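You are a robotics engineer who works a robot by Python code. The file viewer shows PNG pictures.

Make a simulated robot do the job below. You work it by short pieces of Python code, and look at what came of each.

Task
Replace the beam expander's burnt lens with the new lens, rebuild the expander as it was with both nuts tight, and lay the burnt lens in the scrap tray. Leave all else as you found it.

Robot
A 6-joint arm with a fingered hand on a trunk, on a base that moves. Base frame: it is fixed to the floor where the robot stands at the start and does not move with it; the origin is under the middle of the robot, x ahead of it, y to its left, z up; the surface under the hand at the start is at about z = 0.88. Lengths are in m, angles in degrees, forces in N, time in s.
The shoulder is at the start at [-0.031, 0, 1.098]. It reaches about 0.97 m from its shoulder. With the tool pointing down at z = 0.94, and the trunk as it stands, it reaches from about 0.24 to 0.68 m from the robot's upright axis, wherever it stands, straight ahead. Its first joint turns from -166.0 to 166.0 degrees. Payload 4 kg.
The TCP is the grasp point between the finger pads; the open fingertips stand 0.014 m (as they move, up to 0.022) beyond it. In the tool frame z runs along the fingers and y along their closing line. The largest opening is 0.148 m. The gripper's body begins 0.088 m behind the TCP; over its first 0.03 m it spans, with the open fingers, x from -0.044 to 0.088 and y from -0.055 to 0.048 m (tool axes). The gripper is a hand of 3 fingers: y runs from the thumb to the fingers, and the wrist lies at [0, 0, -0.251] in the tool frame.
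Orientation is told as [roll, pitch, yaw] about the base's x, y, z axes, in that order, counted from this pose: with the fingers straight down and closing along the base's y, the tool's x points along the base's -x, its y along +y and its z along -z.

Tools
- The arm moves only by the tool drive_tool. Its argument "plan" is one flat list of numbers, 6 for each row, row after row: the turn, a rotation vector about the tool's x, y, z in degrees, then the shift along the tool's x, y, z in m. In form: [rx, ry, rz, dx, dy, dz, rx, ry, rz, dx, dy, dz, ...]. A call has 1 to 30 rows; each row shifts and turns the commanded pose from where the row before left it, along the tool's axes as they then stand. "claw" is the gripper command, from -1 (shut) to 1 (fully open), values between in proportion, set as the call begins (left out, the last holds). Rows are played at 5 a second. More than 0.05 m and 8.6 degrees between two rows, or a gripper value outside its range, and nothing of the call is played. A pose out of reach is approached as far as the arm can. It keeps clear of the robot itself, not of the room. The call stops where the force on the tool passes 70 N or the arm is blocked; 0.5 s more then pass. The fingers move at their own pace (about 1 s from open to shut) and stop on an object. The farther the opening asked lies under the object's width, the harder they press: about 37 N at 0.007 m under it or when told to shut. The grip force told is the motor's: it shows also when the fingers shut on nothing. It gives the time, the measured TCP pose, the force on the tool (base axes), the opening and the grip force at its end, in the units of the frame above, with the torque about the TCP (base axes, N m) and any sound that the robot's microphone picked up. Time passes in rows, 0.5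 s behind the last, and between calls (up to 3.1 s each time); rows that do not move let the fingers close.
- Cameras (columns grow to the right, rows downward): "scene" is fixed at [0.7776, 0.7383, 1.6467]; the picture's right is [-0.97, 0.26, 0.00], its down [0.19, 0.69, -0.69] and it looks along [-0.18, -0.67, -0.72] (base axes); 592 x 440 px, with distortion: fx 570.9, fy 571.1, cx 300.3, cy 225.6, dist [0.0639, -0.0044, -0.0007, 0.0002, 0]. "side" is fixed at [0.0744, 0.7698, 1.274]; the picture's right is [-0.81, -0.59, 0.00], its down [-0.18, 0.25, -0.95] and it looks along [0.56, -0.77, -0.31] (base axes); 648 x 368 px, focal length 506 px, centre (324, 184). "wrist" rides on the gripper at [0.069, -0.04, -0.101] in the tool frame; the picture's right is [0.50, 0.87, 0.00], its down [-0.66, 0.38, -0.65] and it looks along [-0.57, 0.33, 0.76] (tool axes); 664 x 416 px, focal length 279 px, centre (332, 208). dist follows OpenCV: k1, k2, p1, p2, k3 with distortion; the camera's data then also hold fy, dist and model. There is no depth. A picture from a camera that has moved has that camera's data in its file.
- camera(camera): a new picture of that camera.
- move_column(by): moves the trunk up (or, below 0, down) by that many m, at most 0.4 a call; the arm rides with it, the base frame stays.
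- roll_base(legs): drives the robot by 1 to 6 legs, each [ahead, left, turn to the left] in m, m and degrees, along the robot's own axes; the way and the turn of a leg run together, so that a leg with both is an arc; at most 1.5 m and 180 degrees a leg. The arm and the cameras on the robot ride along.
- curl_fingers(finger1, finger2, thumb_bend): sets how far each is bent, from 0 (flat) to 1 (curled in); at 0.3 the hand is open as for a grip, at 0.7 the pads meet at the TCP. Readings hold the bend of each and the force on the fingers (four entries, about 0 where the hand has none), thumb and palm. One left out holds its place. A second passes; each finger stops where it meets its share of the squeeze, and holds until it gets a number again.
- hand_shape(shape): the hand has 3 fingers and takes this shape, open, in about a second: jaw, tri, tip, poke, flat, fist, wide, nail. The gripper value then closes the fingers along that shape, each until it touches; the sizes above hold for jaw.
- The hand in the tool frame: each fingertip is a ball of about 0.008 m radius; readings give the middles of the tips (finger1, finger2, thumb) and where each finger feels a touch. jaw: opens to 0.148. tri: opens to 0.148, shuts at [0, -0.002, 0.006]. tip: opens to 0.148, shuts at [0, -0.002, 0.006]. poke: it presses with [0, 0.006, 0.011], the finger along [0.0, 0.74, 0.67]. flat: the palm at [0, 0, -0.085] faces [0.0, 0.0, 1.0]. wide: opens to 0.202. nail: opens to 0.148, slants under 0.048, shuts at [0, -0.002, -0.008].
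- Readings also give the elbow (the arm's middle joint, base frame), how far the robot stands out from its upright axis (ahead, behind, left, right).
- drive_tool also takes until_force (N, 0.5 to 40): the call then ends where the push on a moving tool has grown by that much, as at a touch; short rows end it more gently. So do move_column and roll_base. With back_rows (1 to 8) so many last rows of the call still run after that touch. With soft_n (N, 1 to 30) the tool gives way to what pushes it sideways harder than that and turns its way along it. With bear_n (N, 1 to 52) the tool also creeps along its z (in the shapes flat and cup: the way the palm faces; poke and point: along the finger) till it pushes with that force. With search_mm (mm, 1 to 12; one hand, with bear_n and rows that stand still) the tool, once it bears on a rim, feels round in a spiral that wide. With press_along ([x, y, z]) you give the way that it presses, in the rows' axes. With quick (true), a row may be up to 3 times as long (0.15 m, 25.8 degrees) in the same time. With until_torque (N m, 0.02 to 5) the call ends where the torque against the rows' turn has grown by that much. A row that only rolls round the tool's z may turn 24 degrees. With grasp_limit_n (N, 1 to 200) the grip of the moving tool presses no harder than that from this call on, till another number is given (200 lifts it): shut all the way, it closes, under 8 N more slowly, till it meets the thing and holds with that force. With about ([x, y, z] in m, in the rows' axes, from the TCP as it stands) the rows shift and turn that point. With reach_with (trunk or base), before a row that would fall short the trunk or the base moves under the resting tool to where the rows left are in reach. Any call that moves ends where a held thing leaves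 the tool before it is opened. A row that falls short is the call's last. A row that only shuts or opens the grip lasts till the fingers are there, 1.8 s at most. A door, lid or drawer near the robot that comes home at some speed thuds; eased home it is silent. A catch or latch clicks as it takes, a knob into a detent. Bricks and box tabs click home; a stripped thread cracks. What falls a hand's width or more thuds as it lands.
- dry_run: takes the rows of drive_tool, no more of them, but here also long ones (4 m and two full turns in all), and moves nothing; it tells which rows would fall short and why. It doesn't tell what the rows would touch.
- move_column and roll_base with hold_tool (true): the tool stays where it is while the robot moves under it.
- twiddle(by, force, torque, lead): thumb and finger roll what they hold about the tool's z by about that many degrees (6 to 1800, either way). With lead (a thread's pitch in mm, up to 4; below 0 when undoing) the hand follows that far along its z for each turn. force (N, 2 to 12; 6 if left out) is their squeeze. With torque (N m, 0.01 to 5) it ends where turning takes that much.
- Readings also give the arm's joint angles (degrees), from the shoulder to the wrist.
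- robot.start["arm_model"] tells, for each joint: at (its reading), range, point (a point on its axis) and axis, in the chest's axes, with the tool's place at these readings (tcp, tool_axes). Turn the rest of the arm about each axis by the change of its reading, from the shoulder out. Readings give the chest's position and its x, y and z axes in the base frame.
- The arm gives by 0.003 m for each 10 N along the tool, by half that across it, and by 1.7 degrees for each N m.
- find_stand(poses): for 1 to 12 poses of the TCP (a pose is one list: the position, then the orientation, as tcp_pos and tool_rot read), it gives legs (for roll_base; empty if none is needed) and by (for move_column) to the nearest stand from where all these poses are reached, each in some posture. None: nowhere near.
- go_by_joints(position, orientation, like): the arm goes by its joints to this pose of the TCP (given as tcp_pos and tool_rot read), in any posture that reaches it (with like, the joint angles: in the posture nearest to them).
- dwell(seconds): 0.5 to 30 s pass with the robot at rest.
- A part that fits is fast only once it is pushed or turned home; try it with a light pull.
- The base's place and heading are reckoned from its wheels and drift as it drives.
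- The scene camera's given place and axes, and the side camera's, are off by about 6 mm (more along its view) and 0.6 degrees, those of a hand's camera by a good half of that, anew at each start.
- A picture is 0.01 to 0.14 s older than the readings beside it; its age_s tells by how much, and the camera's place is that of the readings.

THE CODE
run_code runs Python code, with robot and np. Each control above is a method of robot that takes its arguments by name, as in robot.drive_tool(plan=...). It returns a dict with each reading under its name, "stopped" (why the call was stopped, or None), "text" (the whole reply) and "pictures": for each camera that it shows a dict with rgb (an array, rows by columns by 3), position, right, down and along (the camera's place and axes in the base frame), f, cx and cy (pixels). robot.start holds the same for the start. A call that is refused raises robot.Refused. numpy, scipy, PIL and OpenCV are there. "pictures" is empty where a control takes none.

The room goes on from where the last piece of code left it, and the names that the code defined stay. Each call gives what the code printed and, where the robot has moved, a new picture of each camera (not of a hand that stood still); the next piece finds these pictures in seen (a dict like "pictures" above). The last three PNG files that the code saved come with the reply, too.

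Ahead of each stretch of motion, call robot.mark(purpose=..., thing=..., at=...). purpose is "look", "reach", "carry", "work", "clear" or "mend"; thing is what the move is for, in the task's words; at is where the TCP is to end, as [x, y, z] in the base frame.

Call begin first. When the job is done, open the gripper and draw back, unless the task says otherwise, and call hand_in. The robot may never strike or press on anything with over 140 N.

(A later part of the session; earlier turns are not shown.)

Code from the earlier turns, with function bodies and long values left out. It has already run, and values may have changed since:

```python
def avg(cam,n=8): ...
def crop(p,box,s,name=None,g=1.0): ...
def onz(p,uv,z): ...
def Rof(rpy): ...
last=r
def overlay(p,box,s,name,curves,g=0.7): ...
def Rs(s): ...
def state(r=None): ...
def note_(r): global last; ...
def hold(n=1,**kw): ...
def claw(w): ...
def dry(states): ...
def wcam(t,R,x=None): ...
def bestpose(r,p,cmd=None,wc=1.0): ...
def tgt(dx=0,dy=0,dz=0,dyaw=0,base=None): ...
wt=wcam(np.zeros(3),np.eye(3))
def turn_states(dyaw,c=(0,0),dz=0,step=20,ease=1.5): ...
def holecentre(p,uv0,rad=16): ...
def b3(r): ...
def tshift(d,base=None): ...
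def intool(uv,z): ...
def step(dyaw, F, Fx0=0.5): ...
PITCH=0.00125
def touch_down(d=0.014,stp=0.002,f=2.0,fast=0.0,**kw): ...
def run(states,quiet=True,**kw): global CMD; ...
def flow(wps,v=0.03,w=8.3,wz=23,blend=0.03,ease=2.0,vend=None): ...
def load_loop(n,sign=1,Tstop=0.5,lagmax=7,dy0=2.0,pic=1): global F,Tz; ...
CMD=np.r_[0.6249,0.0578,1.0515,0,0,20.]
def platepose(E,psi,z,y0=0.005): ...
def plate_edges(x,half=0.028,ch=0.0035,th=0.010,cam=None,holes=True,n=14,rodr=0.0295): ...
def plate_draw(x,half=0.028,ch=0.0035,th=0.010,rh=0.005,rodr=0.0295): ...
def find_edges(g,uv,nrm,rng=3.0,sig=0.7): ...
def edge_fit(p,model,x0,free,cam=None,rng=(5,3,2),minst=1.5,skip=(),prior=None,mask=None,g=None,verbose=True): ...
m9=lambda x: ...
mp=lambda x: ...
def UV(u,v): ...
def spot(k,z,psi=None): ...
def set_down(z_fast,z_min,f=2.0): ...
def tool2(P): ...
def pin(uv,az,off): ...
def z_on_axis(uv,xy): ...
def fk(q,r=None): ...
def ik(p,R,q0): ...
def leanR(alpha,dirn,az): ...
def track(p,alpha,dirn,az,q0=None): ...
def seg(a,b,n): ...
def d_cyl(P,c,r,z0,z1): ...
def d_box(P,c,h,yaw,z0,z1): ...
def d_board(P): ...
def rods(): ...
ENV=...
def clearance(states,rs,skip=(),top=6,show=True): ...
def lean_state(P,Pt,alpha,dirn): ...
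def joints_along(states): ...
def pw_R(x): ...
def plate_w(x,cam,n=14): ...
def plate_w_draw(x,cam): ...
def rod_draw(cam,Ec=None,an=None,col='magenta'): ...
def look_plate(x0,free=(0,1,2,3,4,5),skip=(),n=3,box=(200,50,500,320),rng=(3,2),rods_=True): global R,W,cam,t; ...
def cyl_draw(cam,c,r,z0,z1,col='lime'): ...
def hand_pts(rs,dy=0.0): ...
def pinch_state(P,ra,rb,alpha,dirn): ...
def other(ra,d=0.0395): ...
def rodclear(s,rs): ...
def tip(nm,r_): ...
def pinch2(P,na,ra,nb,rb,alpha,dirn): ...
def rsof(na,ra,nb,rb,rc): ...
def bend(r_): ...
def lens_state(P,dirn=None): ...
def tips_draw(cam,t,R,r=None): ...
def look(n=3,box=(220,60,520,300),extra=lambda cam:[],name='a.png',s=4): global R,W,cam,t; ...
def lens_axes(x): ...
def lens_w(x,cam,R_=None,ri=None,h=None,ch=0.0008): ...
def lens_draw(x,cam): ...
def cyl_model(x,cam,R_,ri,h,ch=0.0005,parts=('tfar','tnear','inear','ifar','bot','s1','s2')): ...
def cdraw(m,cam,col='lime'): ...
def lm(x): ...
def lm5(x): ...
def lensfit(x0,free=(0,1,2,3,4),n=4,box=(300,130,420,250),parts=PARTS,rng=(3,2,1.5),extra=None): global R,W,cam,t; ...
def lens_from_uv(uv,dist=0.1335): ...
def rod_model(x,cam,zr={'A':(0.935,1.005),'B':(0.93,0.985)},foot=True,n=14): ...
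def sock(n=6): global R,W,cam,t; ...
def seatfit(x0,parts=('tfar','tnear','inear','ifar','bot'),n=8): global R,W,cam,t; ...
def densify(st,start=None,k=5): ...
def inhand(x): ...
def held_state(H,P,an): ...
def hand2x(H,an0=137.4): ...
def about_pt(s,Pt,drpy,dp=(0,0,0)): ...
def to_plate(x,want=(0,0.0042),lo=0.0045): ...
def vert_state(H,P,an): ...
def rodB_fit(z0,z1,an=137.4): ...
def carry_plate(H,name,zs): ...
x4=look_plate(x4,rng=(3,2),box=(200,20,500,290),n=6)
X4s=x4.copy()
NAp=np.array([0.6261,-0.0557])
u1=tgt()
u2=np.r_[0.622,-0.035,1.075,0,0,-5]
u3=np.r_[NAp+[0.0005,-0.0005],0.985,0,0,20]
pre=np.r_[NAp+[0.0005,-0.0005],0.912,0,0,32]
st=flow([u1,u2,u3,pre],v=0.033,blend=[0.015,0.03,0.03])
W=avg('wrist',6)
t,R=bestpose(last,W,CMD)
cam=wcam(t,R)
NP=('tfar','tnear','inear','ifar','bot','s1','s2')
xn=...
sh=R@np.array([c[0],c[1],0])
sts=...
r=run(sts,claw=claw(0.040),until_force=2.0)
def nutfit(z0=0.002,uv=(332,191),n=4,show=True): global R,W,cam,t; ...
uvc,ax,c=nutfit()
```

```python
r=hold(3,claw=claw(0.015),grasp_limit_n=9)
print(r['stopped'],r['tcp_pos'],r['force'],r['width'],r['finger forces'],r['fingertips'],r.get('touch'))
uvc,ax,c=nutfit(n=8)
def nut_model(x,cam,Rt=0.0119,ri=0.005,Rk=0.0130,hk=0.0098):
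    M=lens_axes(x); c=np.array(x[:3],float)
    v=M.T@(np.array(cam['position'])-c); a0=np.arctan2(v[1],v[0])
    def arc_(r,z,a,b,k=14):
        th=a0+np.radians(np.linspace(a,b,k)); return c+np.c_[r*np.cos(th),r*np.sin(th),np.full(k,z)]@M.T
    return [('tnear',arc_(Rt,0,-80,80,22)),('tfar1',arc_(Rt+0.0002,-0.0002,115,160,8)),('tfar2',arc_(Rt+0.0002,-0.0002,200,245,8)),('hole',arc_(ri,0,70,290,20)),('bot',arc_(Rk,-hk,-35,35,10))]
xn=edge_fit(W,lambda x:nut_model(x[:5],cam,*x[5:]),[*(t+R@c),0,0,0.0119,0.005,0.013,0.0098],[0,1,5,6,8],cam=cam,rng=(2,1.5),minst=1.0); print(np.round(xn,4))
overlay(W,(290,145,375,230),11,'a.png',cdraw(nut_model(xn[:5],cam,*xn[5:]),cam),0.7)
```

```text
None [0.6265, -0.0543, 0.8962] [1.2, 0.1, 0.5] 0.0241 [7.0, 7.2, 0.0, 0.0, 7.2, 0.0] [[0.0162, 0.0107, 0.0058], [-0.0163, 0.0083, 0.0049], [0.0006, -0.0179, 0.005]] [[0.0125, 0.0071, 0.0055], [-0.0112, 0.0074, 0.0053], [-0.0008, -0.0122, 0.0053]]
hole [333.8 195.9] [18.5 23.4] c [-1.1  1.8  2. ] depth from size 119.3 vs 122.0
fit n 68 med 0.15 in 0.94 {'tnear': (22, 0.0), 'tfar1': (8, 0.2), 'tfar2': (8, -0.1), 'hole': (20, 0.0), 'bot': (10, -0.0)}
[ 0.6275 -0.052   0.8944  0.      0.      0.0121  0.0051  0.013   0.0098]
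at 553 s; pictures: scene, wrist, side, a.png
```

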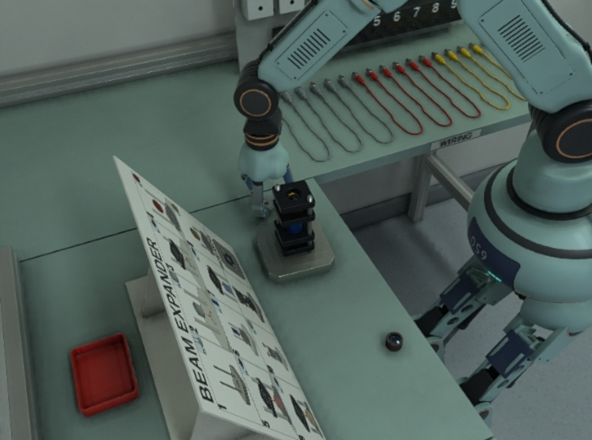

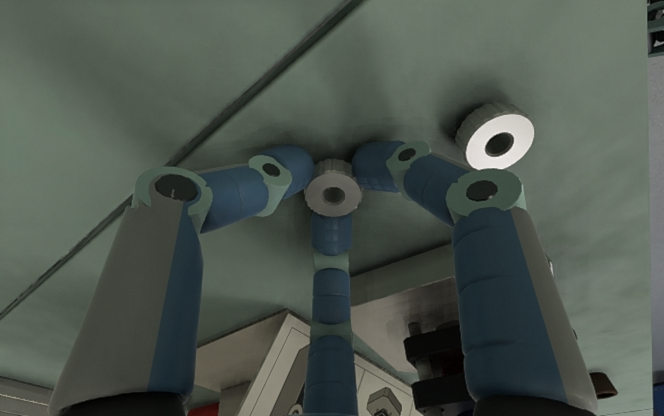

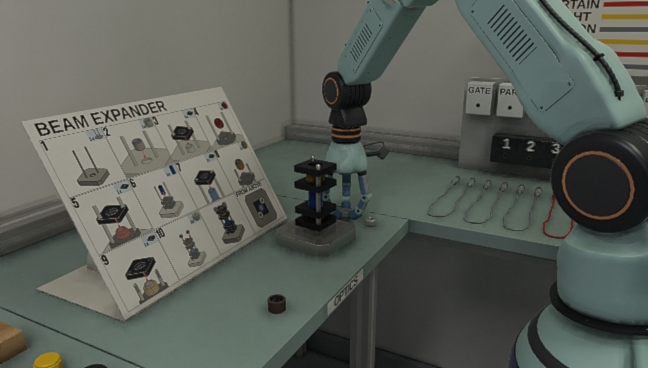

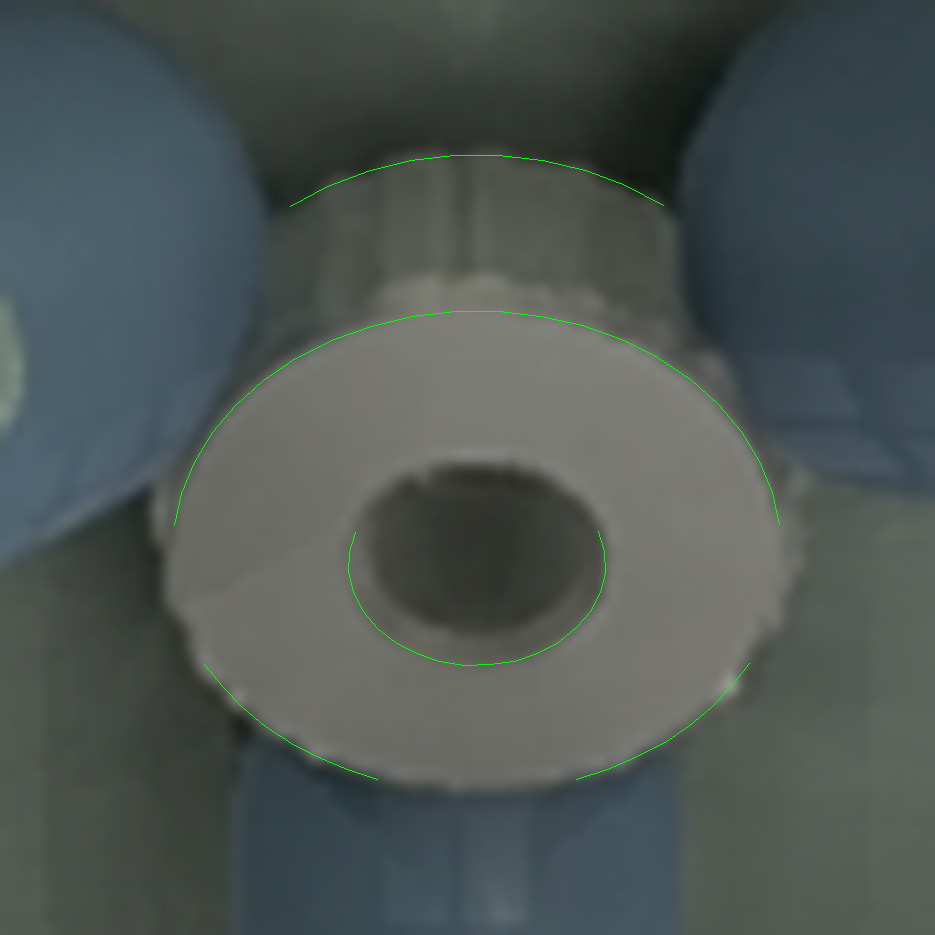

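```python
NC=np.array([-0.0005,0.0014,0.0011])
A=np.array([0.6260,0.0573]); B=np.array([0.5834,0.0967])
def nut_state(P,z,yaw,c=None):
    s=np.r_[P[0],P[1],z,0,0,yaw]; c=NC if c is None else c; s[:2]-=(Rs(s)@c)[:2]; return s
hv=nut_state(A+[0.0009,-0.0005],1.066,56)
u1=tgt(dz=0.09,dyaw=8); u2=np.r_[0.627,-0.025,1.078,0,0,48]; u3=hv.copy(); u3[2]=1.078
st=[tgt(dz=0.004)]+flow([u1,u2,u3,hv],v=0.032,blend=[0.03,0.03,0.01])
clearance(densify(st),[0.02]*3)
robot.mark(purpose='carry',thing='nut for the far rod',at=[float(A[0]),float(A[1]),1.048])
r=run(st)
print(len(st),r['stopped'],r['tcp_pos'],r['force'],r['width'],r['finger forces'],r['joint angles'])
W=avg('wrist',6); t,R=bestpose(last,W,CMD); cam=wcam(t,R); print(t-CMD[:3])
overlay(W,(250,90,480,290),5,'a.png',plate_w_draw(X4s,cam)+cyl_draw(cam,A,0.004,1.0275,1.035,'magenta')+cyl_draw(cam,B,0.004,1.0275,1.035,'magenta'),0.6)
```

```text
[('f1-table', np.float64(2.2), 0), ('f2-table', np.float64(2.2), 0), ('th-table', np.float64(2.2), 0), ('f2-rodA', np.float64(21.3), 54), ('f1-rodA', np.float64(22.3), 54), ('f2-stack', np.float64(24.0), 54)]
11 None [0.6257, 0.0586, 1.065] [0.8, -0.4, -0.6] 0.0244 [6.9, 7.1, 0.0, 0.0, 7.0, 0.0] [13.9, 12.4, 0.0, 95.2, 2.4, 64.1, -151.7]
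[-0.0013  0.0011 -0.0005]
at 555 s; pictures: scene, wrist, side, a.png
```

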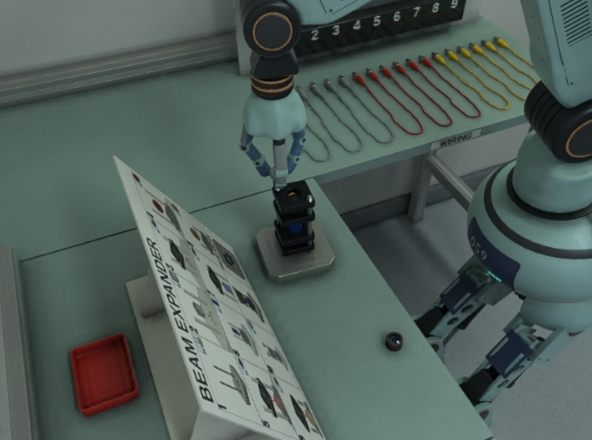

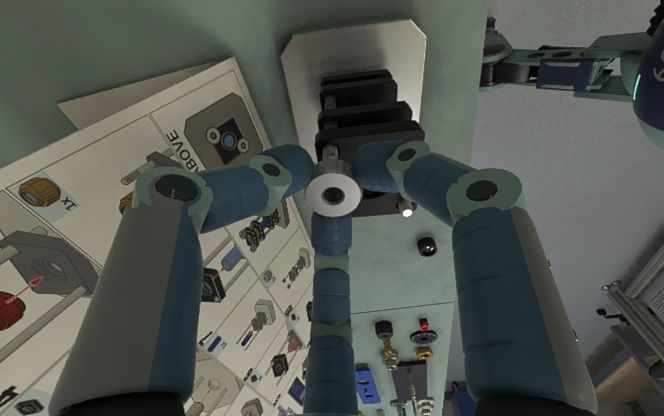

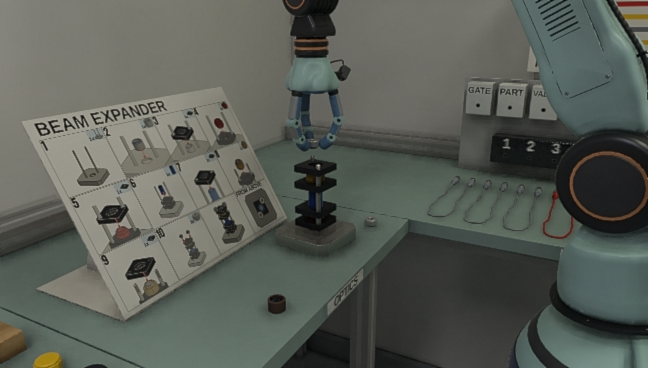

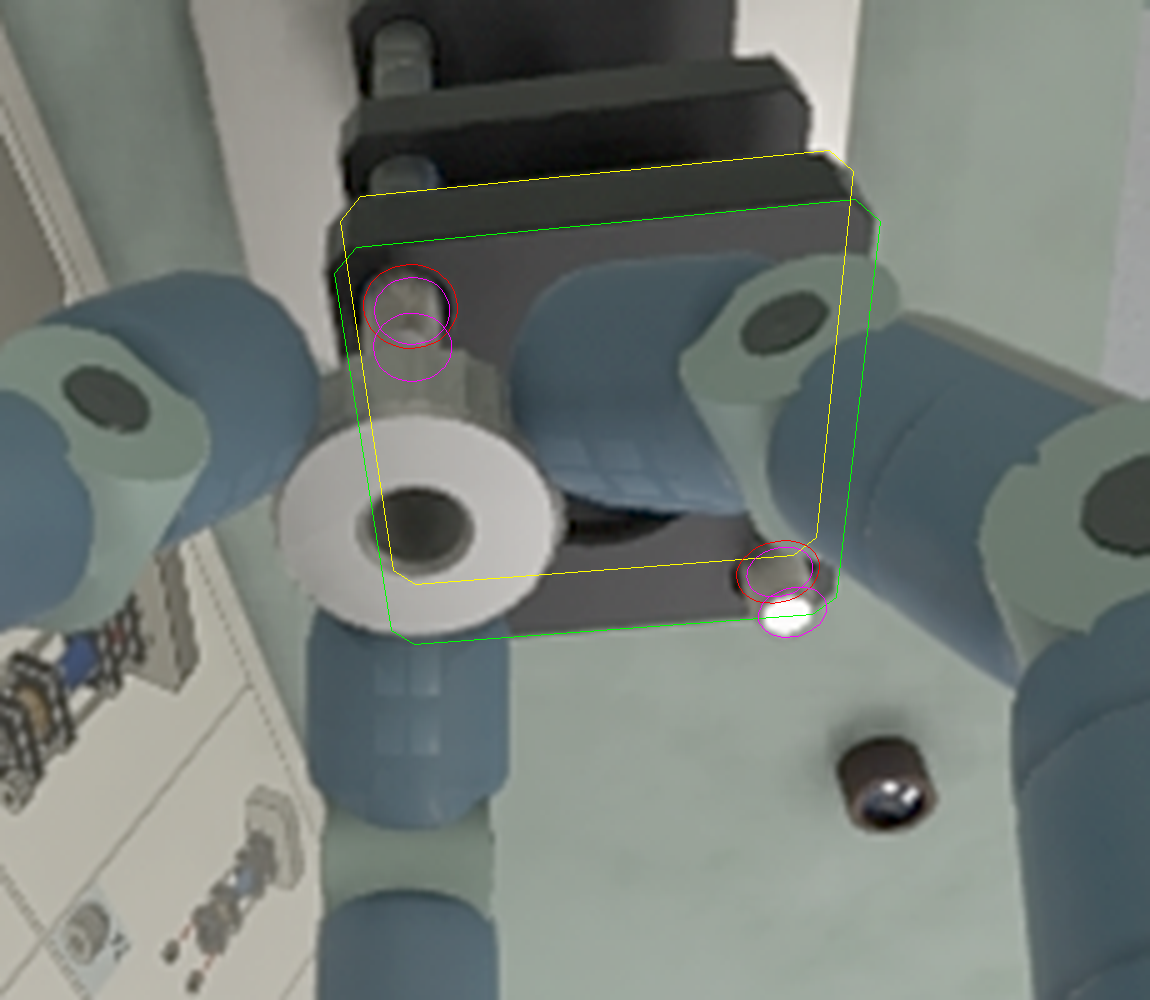

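```python
W=avg('wrist',10)
xp=edge_fit(W,lambda x:plate_w(x,cam),X4s*[1,1,1,0,0,1],[0,1,2,5],cam=cam,rng=(3,2,1.5)); print(xp)
u=np.array([np.cos(np.radians(xp[5])),np.sin(np.radians(xp[5]))]); print('holes',xp[:2]-0.029*u,xp[:2]+0.029*u)
for z in (1.0340,1.0355,1.037): print('B tip',z,onz(cam,(250+785/5,90+614/5),z))
NM=lambda x:nut_model(x[:5],cam,0.0120,0.00505,0.0129,0.0098)
xn=edge_fit(W,NM,[*(t+R@NC),0,0],[0,1,2,3,4],cam=cam,rng=(2,1.5),minst=1.0); print(np.round(xn,4),R.T@(xn[:3]-t))
xn=edge_fit(W,NM,[*(t+R@NC),0,0],[0,1,2],cam=cam,rng=(2,1.5),minst=1.0); print(np.round(xn,4),R.T@(xn[:3]-t))
overlay(W,(300,120,440,230),9,'a.png',plate_w_draw(xp,cam)+cdraw(NM(xn),cam,'cyan')+cyl_draw(cam,xp[:2]-0.029*u,0.004,xp[2],1.035,'magenta'),0.6)
```

```text
fit n 70 med 0.21 in 0.83 {'t0': (3, 0.0), 't1': (1, 0.1), 'tn2': (3, 1.2), 'b2': (3, -0.0), 'tn3': (14, -0.4), 'b3': (13, 0.2), 'tn4': (3, 0.8), 'b4': (3, 0.1), 't5': (10, 0.1), 't6': (3, -0.9), 't7': (14, -0.0)}
[  0.6056   0.0766   1.0276   0.       0.     137.2636]
holes [0.6269 0.0569] [0.5843 0.0963]
B tip 1.034 [0.584  0.0978 1.034 ]
B tip 1.0355 [0.5844 0.0964 1.0355]
B tip 1.037 [0.5849 0.0951 1.037 ]
fit n 68 med 0.11 in 0.97 {'tnear': (22, 0.0), 'tfar1': (8, -0.1), 'tfar2': (8, -0.0), 'hole': (20, 0.0), 'bot': (10, -0.1)}
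[0.6259 0.0584 1.0641 0.7031 0.4105] [-0.0011  0.0015  0.0014]
fit n 68 med 0.1 in 0.96 {'tnear': (22, 0.1), 'tfar1': (8, -0.1), 'tfar2': (8, 0.1), 'hole': (20, -0.0), 'bot': (10, -0.2)}
[0.6259 0.0582 1.0644 0.     0.    ] [-0.0009  0.0014  0.0011]
at 555 s; pictures: a.png
```

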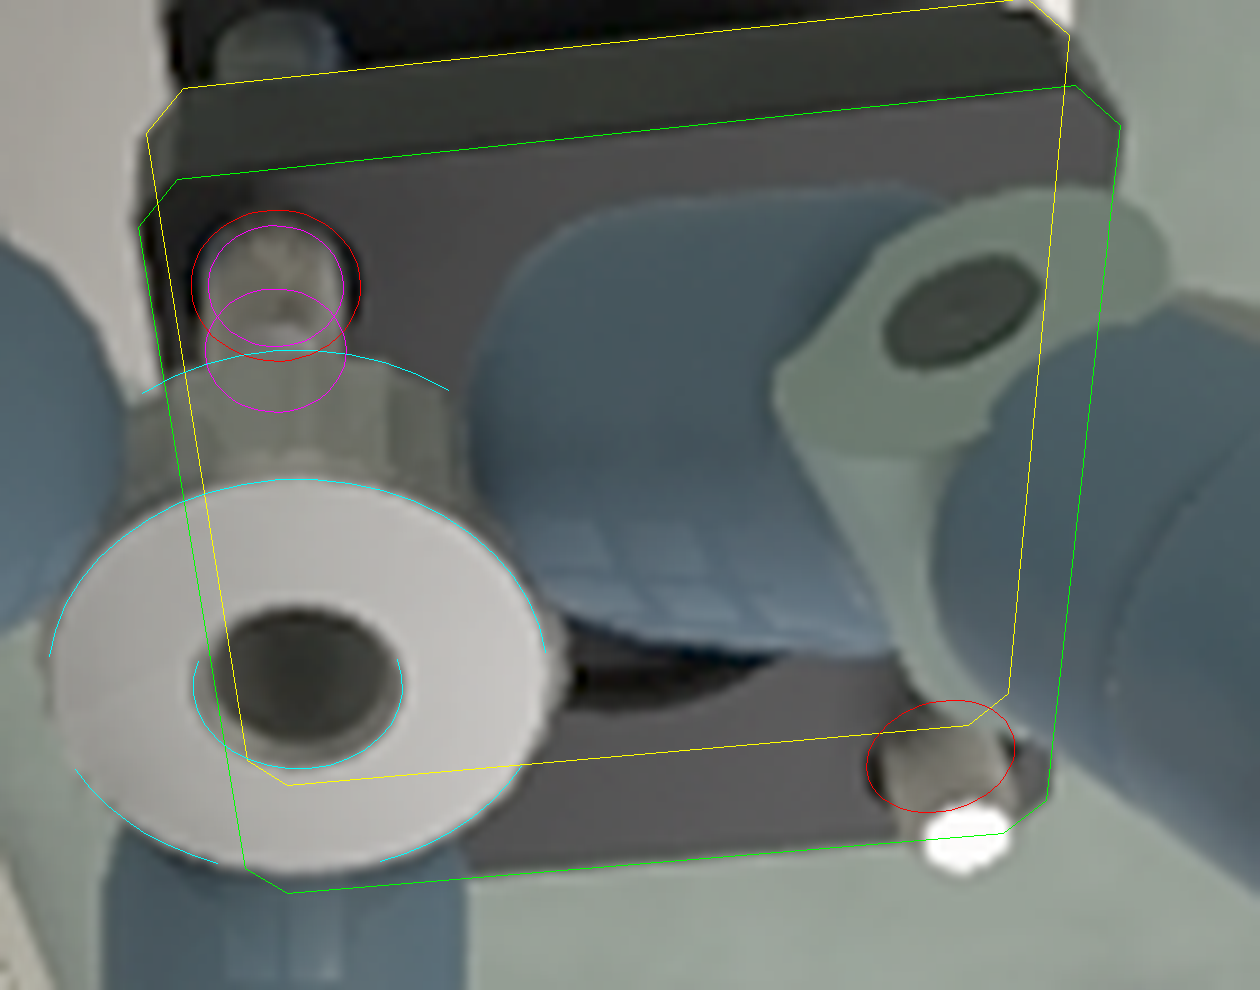

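```python
z0=CMD[2]
r=run([tgt(dx=0.0013,dy=-0.0013,dz=-d) for d in (0.003,0.007,0.011,0.0135,0.015,0.0162,0.0174,0.0186,0.0198,0.021)],until_force=2.0)
print(r['stopped'],CMD[2]-z0); b3(r)
def nutlook(n=5,x0=None,tilt=True,pic=True):
    """hand pose from the readings, top plate and nut from the picture; gives the nut's top against the plate"""
    global W,t,R,cam,xp,xn
    W=avg('wrist',n); t,R=bestpose(last,W,CMD); cam=wcam(t,R)
    uvc,ax=holecentre(W,(332,194),17); c=intool(uvc,0.001)
    NM=lambda x:nut_model(x[:5],cam,0.0120,0.00505,0.0129,0.0098)
    xn=edge_fit(W,NM,[*(t+R@c),0,0],[0,1,2],cam=cam,rng=(2,1.5),minst=1.0,verbose=False)
    xt=edge_fit(W,NM,xn,[0,1,2,3,4],cam=cam,rng=(1.5,),minst=1.0,verbose=False) if tilt else xn
    xp=edge_fit(W,lambda x:plate_w(x,cam),np.r_[0.605,0.0768,1.0275,0,0,137.25] if x0 is None else x0,[0,1,2,5],cam=cam,rng=(4,3,2,1.5),verbose=False)
    u=np.array([np.cos(np.radians(xp[5])),np.sin(np.radians(xp[5]))]); hs=[xp[:2]-0.029*u,xp[:2]+0.029*u]; h=min(hs,key=lambda h:np.linalg.norm(h-xn[:2]))
    print('nut',xn[:3].round(4),'tilt',xt[3:5].round(1),'in tool',(R.T@(xn[:3]-t)*1000).round(1),'| plate',xp[[0,1,2]].round(4),round(xp[5],1),'| nut-hole',((xn[:2]-h)*1000).round(1),'top over plate %.1f'%((xn[2]-xp[2])*1000))
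    if pic: overlay(W,(200,90,470,290),4,'a.png',plate_w_draw(xp,cam)+cdraw(NM(xn),cam,'cyan'),0.6)
    return xn,xp
xn,xp=nutlook()
D=avg('side',8); crop(D,(285,125,350,190),14,'b.png',0.7)
```

```text
resynced [ 0.6291  0.0543  1.046   0.      0.     56.    ]
stopped in row 10: the force on the tool changed by as much as was asked; the commanded pose now lies on the row's line, as far along as the tool got -0.020000000000000018
t=557.8 stopped in row 10: the force on the tool changed by as much as was asked; the commanded pose now lies on the row's line, as far along as the tool got pos=[0.6262 0.0569 1.046 ] yaw=55.7 F=[-0.3  0.  -0.8] Ftool=[0.2 0.2 0.8] Tz=0.04 w=0.0234 gf=9.3 ff=[7.2, 8.1, 6.8] lag=[ 3. -2.  1.] tipz=[5.4 5.  5.2] J7=-151.9
nut [0.6263 0.0577 1.0457] tilt [-0.1  0.4] in tool [-1.3  1.9  1. ] | plate [0.6046 0.0766 1.0271] 137.1 | nut-hole [0.5 0.9] top over plate 18.5
at 558 s; pictures: scene, wrist, side, a.png, b.png
```

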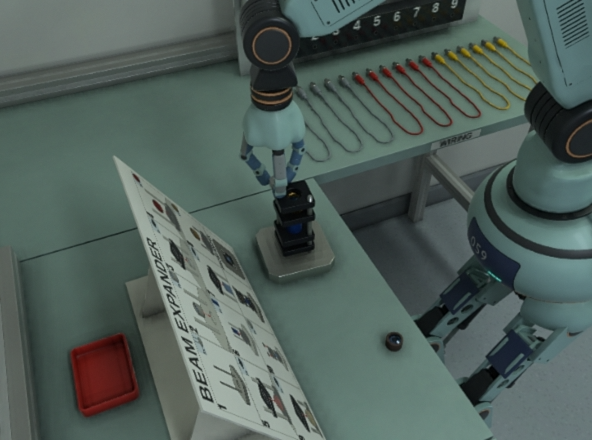

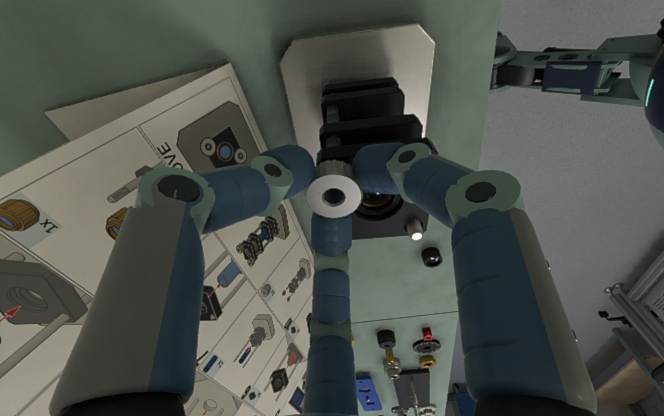

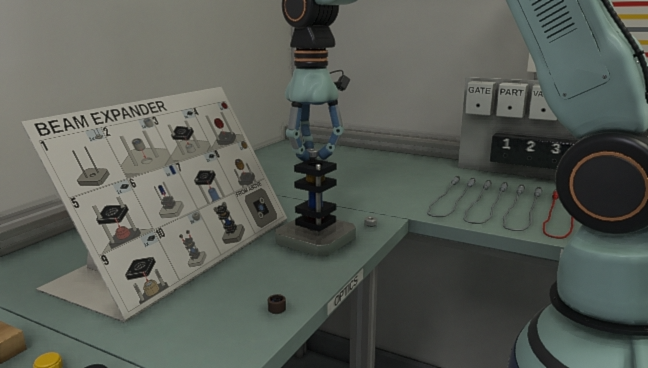

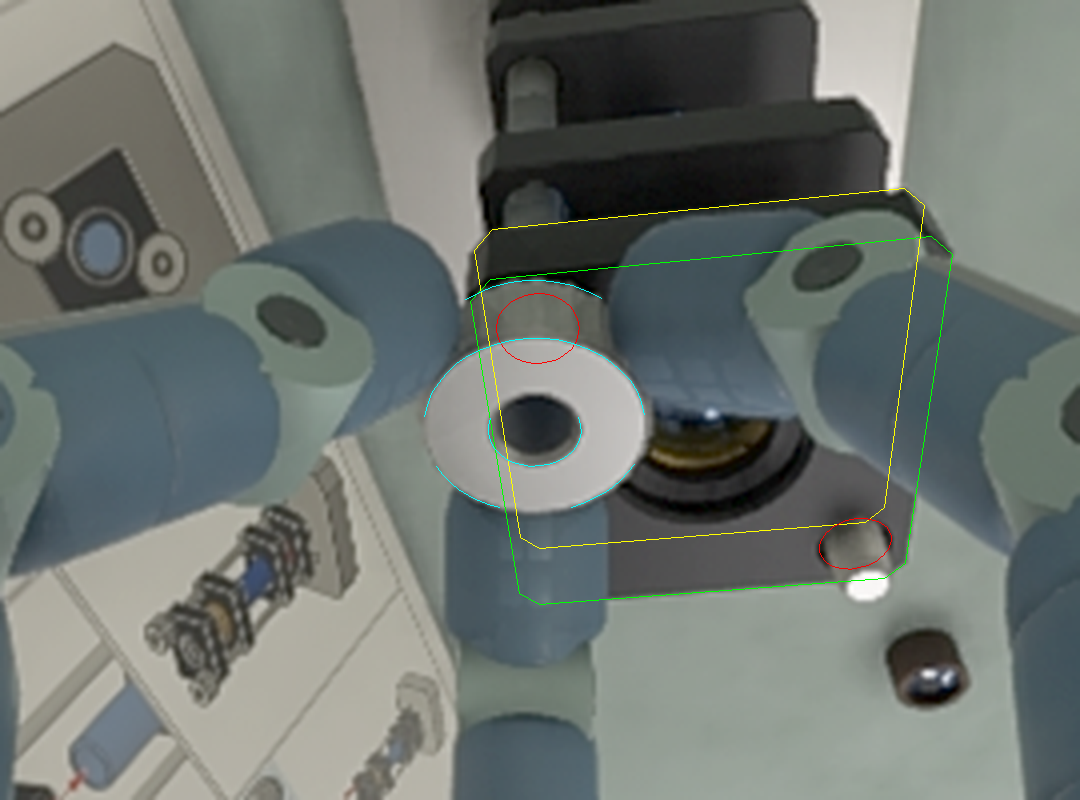

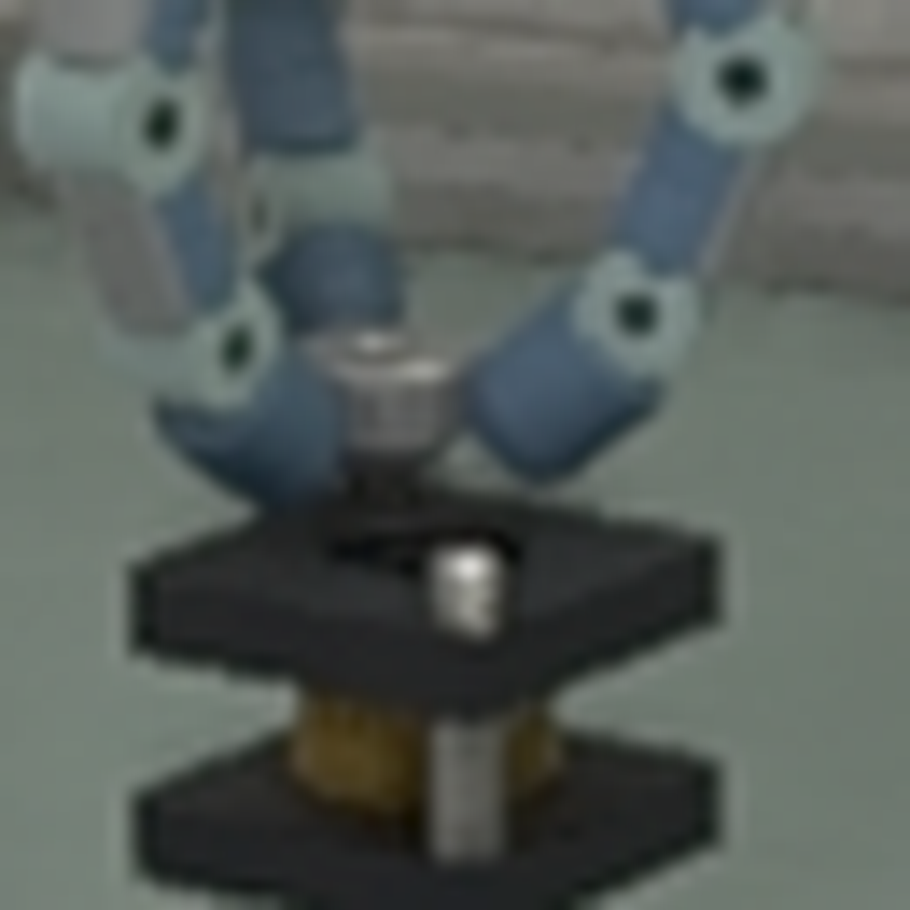

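```python
def screw(y1,c=(0,0),step=23,ease=1.5,pre=0,dz=0.0,**kw):
    """roll the hand about the point c (tool x, y) to yaw y1"""
    global CMD
    sts=turn_states(y1-CMD[5],c=c,step=step,ease=ease,dz=dz); ys=[CMD[5]]+[s[5] for s in sts]; zs=[CMD[2]]+[s[2] for s in sts]
    plan=[0.]*6*pre
    for i in range(len(sts)): plan+=[0.,0.,float(ys[i]-ys[i+1]),0.,0.,float(zs[i]-zs[i+1])]
    if np.hypot(*c)>0: kw['about']=[float(c[0]),float(c[1]),0.]
    c0=CMD.copy(); r=robot.drive_tool(plan=plan,**kw)
    if r['stopped']:
        m=state(r); y=m[5]+360*np.round((np.clip(m[5],min(ys),max(ys))-m[5])/360)
        cands=[m[5]+360*k for k in (-1,0,1)]; 
        import re; mm=re.search(r'row (\d+)',r['stopped']); k=min(max(int(mm.group(1))-pre,0),len(ys)-1) if mm else len(ys)-1
        y=min(cands,key=lambda a:abs(a-ys[k])); CMD=np.r_[m[:3],0,0,y]; print('resynced',CMD.round(4))
    else:
        CMD=sts[-1].copy()
        if 'bear_n' in kw: CMD[2]=r['tcp_pos'][2]
    note_(r); return r
robot.mark(purpose='work',thing='nut on the far rod (screw on)',at=[float(A[0]),float(A[1]),1.041])
try:
    r=screw(-250,c=(-0.0008,0.0015),bear_n=2.5,step=20)
except robot.Refused as e:
    print('refused:',e)
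b3(r)
xn,xp=nutlook()
D=avg('side',8); crop(D,(285,125,350,190),14,'b.png',0.7)
```

```text
t=561.6  pos=[0.6263 0.0573 1.0439] yaw=-250.4 F=[-1.8  0.9  4.5] Ftool=[-1.5  1.4 -4.5] Tz=0.02 w=0.0231 gf=9.1 ff=[8.5, 9.5, 5.8] lag=[ 4. -2.  1.] tipz=[4.9 5.  5.2] J7=154.3
nut [0.6264 0.0578 1.0437] tilt [0.1 0.3] in tool [-1.7  1.8  0.7] | plate [0.6051 0.0772 1.0259] 137.2 | nut-hole [0.  0.3] top over plate 17.9
at 562 s; pictures: scene, wrist, side, a.png, b.png
```

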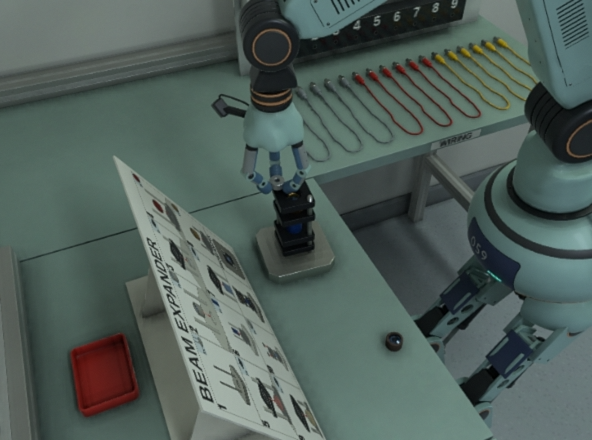

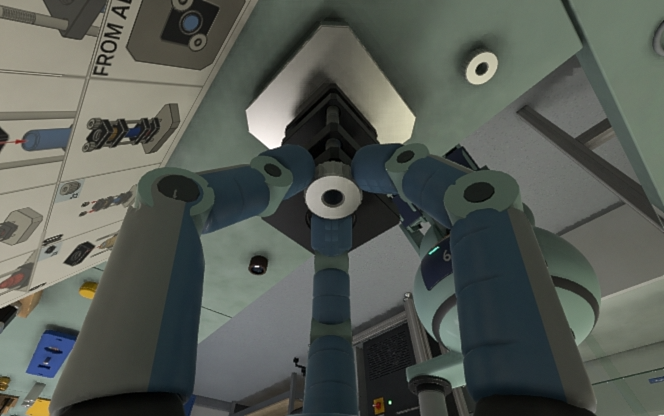

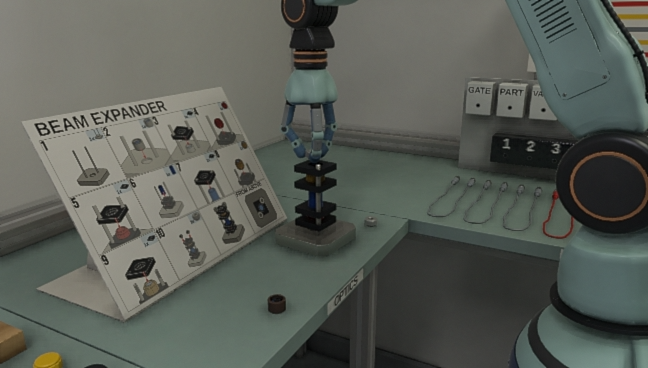

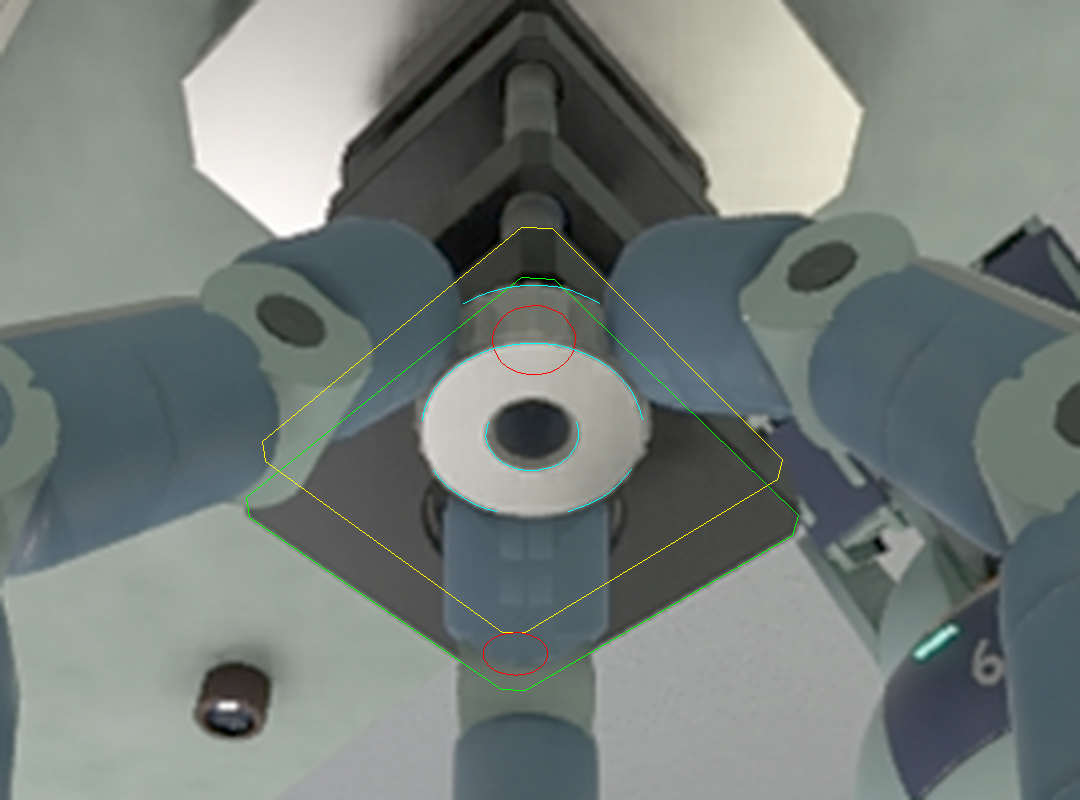

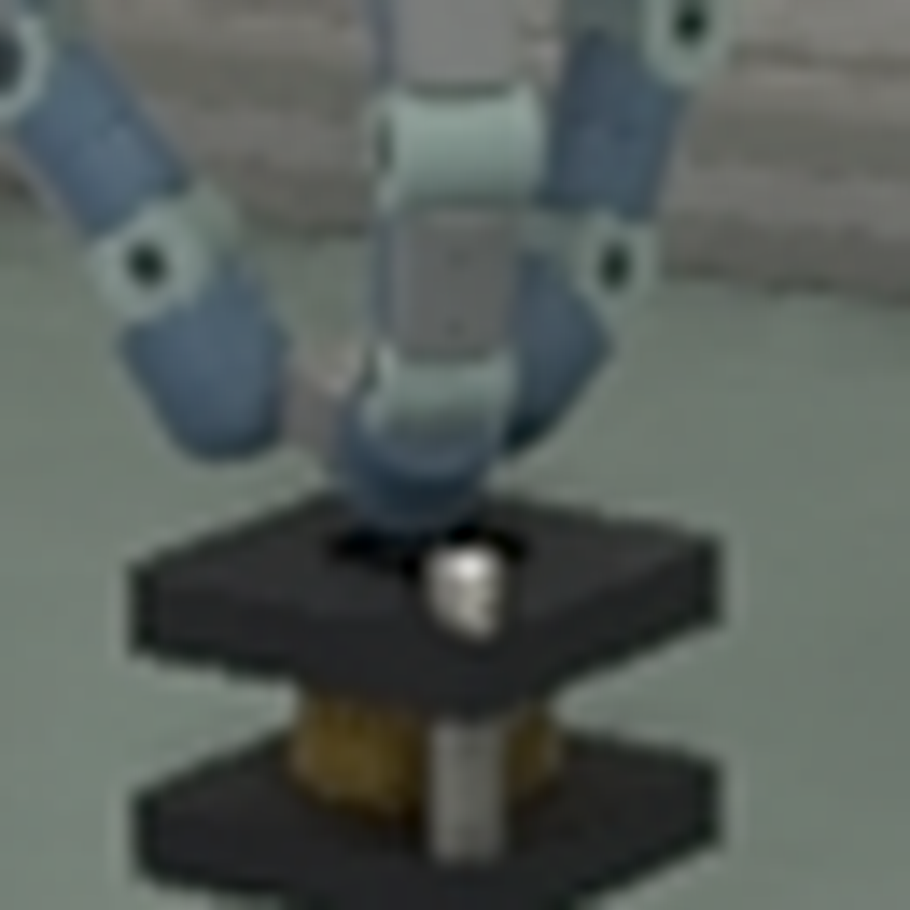

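```python
cin=R.T@(xn[:3]-t)
def rewind(y0,c,dz):
    return screw(y0,c=c,step=23,dz=dz,claw=claw(0.036))
r=rewind(56,cin[:2],0.0016); b3(r)
xn,xp=nutlook()
D=avg('side',8); crop(D,(285,125,350,190),14,'b.png',0.7)
```

```text
t=565.4  pos=[0.6267 0.0568 1.0455] yaw=55.9 F=[ 0.3 -0.4  0.3] Ftool=[ 0.2 -0.5 -0.3] Tz=0.01 w=0.0381 gf=0.1 ff=[0.0, 0.1, 0.0] lag=[-1.  0. -0.] tipz=[4.3 6.  5.2] J7=-152.2
nut [0.6267 0.0584 1.0455] tilt [-0.3  0.5] in tool [-2.2  2.2  0.7] | plate [0.6049 0.0771 1.0282] 137.1 | nut-hole [0.5 1.1] top over plate 17.2
at 565 s; pictures: scene, wrist, side, a.png, b.png
```

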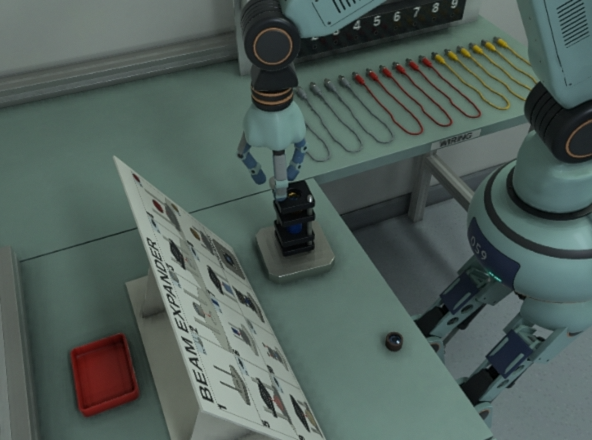

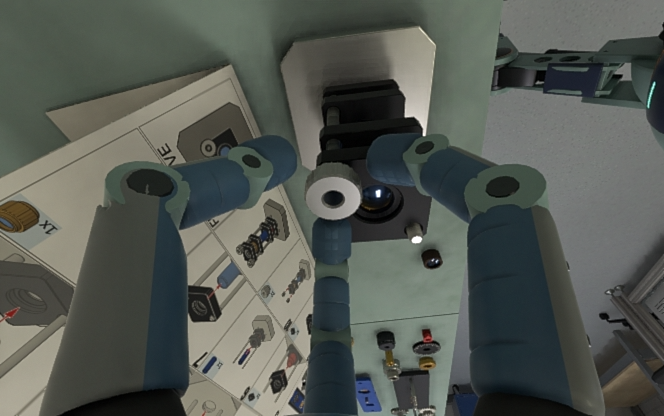

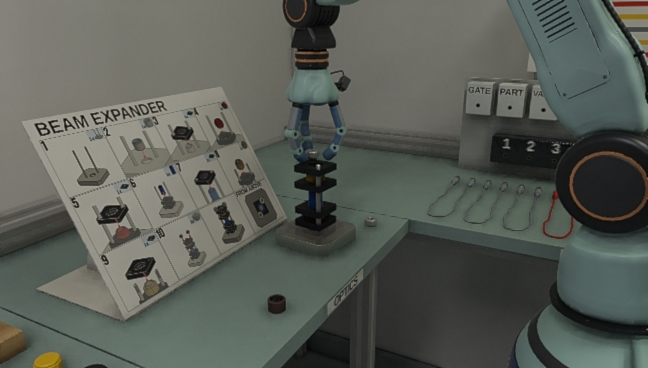

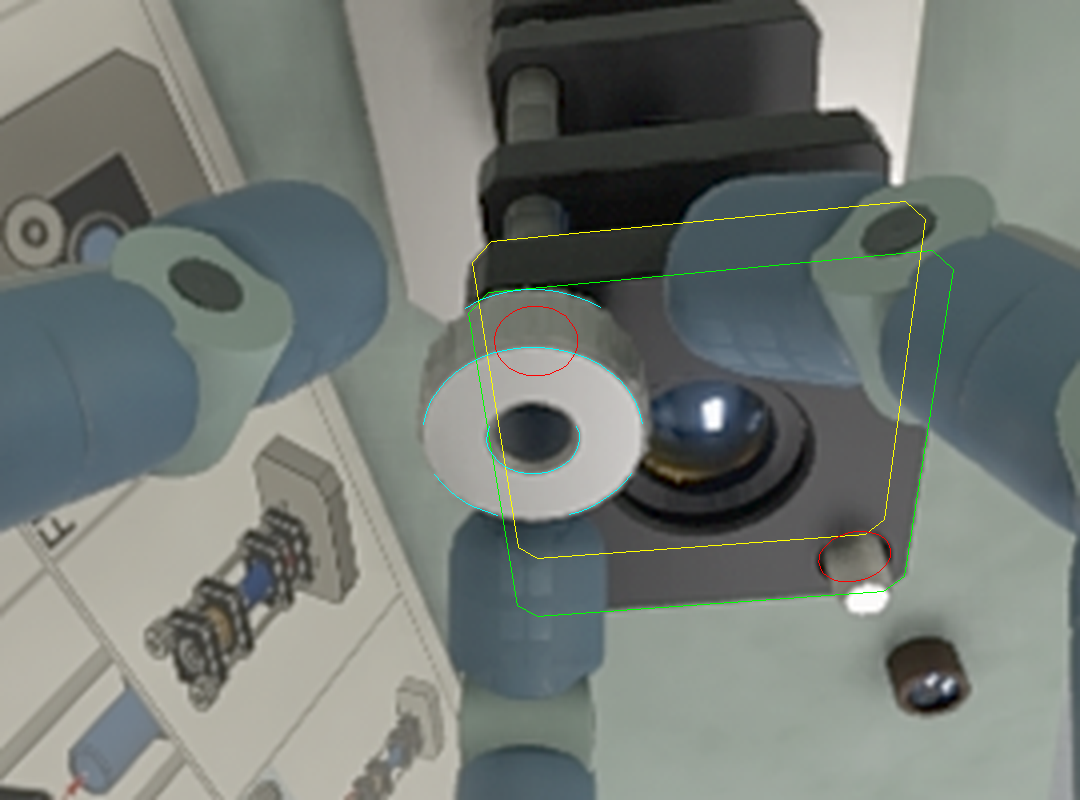

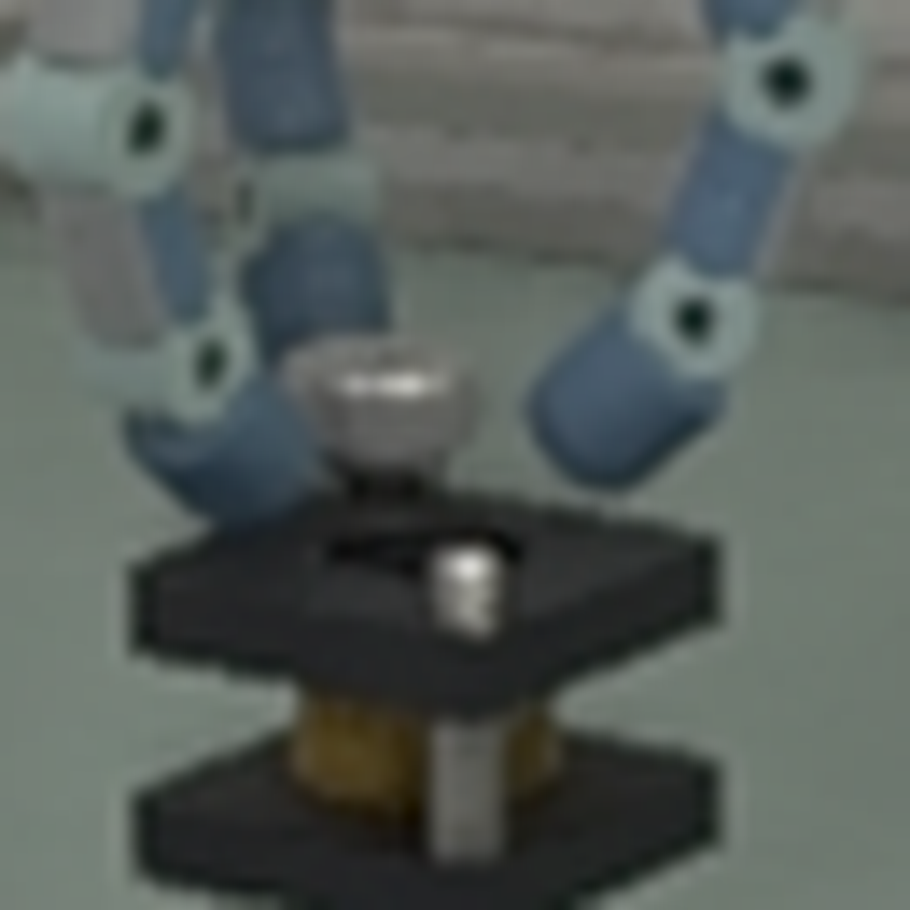

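```python
def screw(y1,c=(0,0),step=23,ease=1.5,pre=0,dz=0.0,shift=None,**kw):
    """roll the hand about the point c (tool x, y) to yaw y1; shift (tool axes) comes first"""
    global CMD
    plan=[0.]*6*pre; c00=CMD.copy()
    if shift is not None:
        plan[3:6]=[float(v) for v in shift]; CMD=tshift(shift)
    sts=turn_states(y1-CMD[5],c=c,step=step,ease=ease,dz=dz); ys=[CMD[5]]+[s[5] for s in sts]; zs=[CMD[2]]+[s[2] for s in sts]
    for i in range(len(sts)): plan+=[0.,0.,float(ys[i]-ys[i+1]),0.,0.,float(zs[i]-zs[i+1])]
    if np.hypot(*c)>0: kw['about']=[float(c[0]),float(c[1]),0.]
    try: r=robot.drive_tool(plan=plan,**kw)
    except robot.Refused: CMD=c00; raise
    if r['stopped']:
        m=state(r)
        import re; mm=re.search(r'row (\d+)',r['stopped']); k=min(max(int(mm.group(1))-pre,0),len(ys)-1) if mm else len(ys)-1
        y=min([m[5]+360*j for j in (-1,0,1)],key=lambda a:abs(a-ys[k])); CMD=np.r_[m[:3],0,0,y]; print('resynced',CMD.round(4))
    else:
        CMD=sts[-1].copy()
        if 'bear_n' in kw: CMD[2]=r['tcp_pos'][2]
    note_(r); return r
C0=np.array([-0.0005,0.0005])
def on_stroke(y1,ztop=0.001,lim=10,**kw):
    cin=R.T@(xn[:3]-t); sh=np.r_[cin[:2]-C0,cin[2]-ztop]; sh=np.clip(sh,-0.003,0.003)
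    if np.abs(sh).max()<0.0005: sh=np.zeros(3)
    r=screw(y1,c=C0,pre=2,shift=sh,dz=PITCH*(y1-CMD[5])/360-0.0002,claw=claw(0.015),grasp_limit_n=lim,**kw); b3(r)
    F=Rof(r['tool_rot']).T@np.array(r['force']); return r,F
for k in range(2):
    r,F=on_stroke(-252,until_torque=0.12)
    nutlook(pic=False)
    if r['stopped'] or np.hypot(*F[:2])>4.5 or abs(F[2])>6: break
    cin=R.T@(xn[:3]-t)
    r=rewind(56,C0,0.0002); b3(r); nutlook()
    if r['stopped'] or np.abs(r['force']).max()>2: break
```

```text
t=569.2  pos=[0.625  0.0583 1.0437] yaw=-252.3 F=[-0.5 -0.6 -0.5] Ftool=[0.4 0.7 0.5] Tz=0.03 w=0.0232 gf=7.0 ff=[8.2, 7.2, 7.9] lag=[ 3. -6.  1.] tipz=[4.9 4.1 4.8] J7=156.2
nut [0.626  0.0577 1.0437] tilt [-0.3 -0. ] in tool [-0.5  0.7  0.8] | plate [0.6048 0.077  1.0269] 137.0 | nut-hole [-0.   0.5] top over plate 16.8
t=572.6  pos=[0.6256 0.0578 1.0444] yaw=55.6 F=[ 0.6  0.2 -0.7] Ftool=[-0.5 -0.4  0.7] Tz=-0.01 w=0.0379 gf=0.1 ff=[0.0, 0.1, 0.0] lag=[ 2. -1. -1.] tipz=[5.4 5.2 4.6] J7=-151.9
nut [0.6265 0.058  1.0436] tilt [-0.5  0.6] in tool [-0.6  0.6  1.5] | plate [0.6051 0.0762 1.0278] 137.4 | nut-hole [0.1 1.4] top over plate 15.8
t=576.7  pos=[0.6257 0.058  1.0437] yaw=-252.7 F=[ 0.4 -0.2 -0.1] Ftool=[ 0.3 -0.3  0.1] Tz=0.02 w=0.0233 gf=6.8 ff=[5.0, 6.7, 7.1] lag=[1. 0. 1.] tipz=[4.7 4.5 5. ] J7=156.6
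nut [0.626  0.0584 1.0429] tilt [-0.   0.3] in tool [-0.8  0.6  0.6] | plate [0.6049 0.0775 1.0273] 137.0 | nut-hole [-0.1  0.7] top over plate 15.6
t=580.1  pos=[0.6259 0.0579 1.0439] yaw=56.0 F=[0.1 0.6 0.3] Ftool=[-0.6  0.3 -0.3] Tz=0.04 w=0.0378 gf=0.1 ff=[0.1, 0.4, 0.0] lag=[-1.  0.  0.] tipz=[5.9 5.7 5. ] J7=-152.0
nut [0.6267 0.0582 1.0431] tilt [-0.   0.6] in tool [-0.8  0.6  0.8] | plate [0.605  0.077  1.0279] 137.0 | nut-hole [0.5 1. ] top over plate 15.3
at 580 s; pictures: scene, wrist, side, a.png
```

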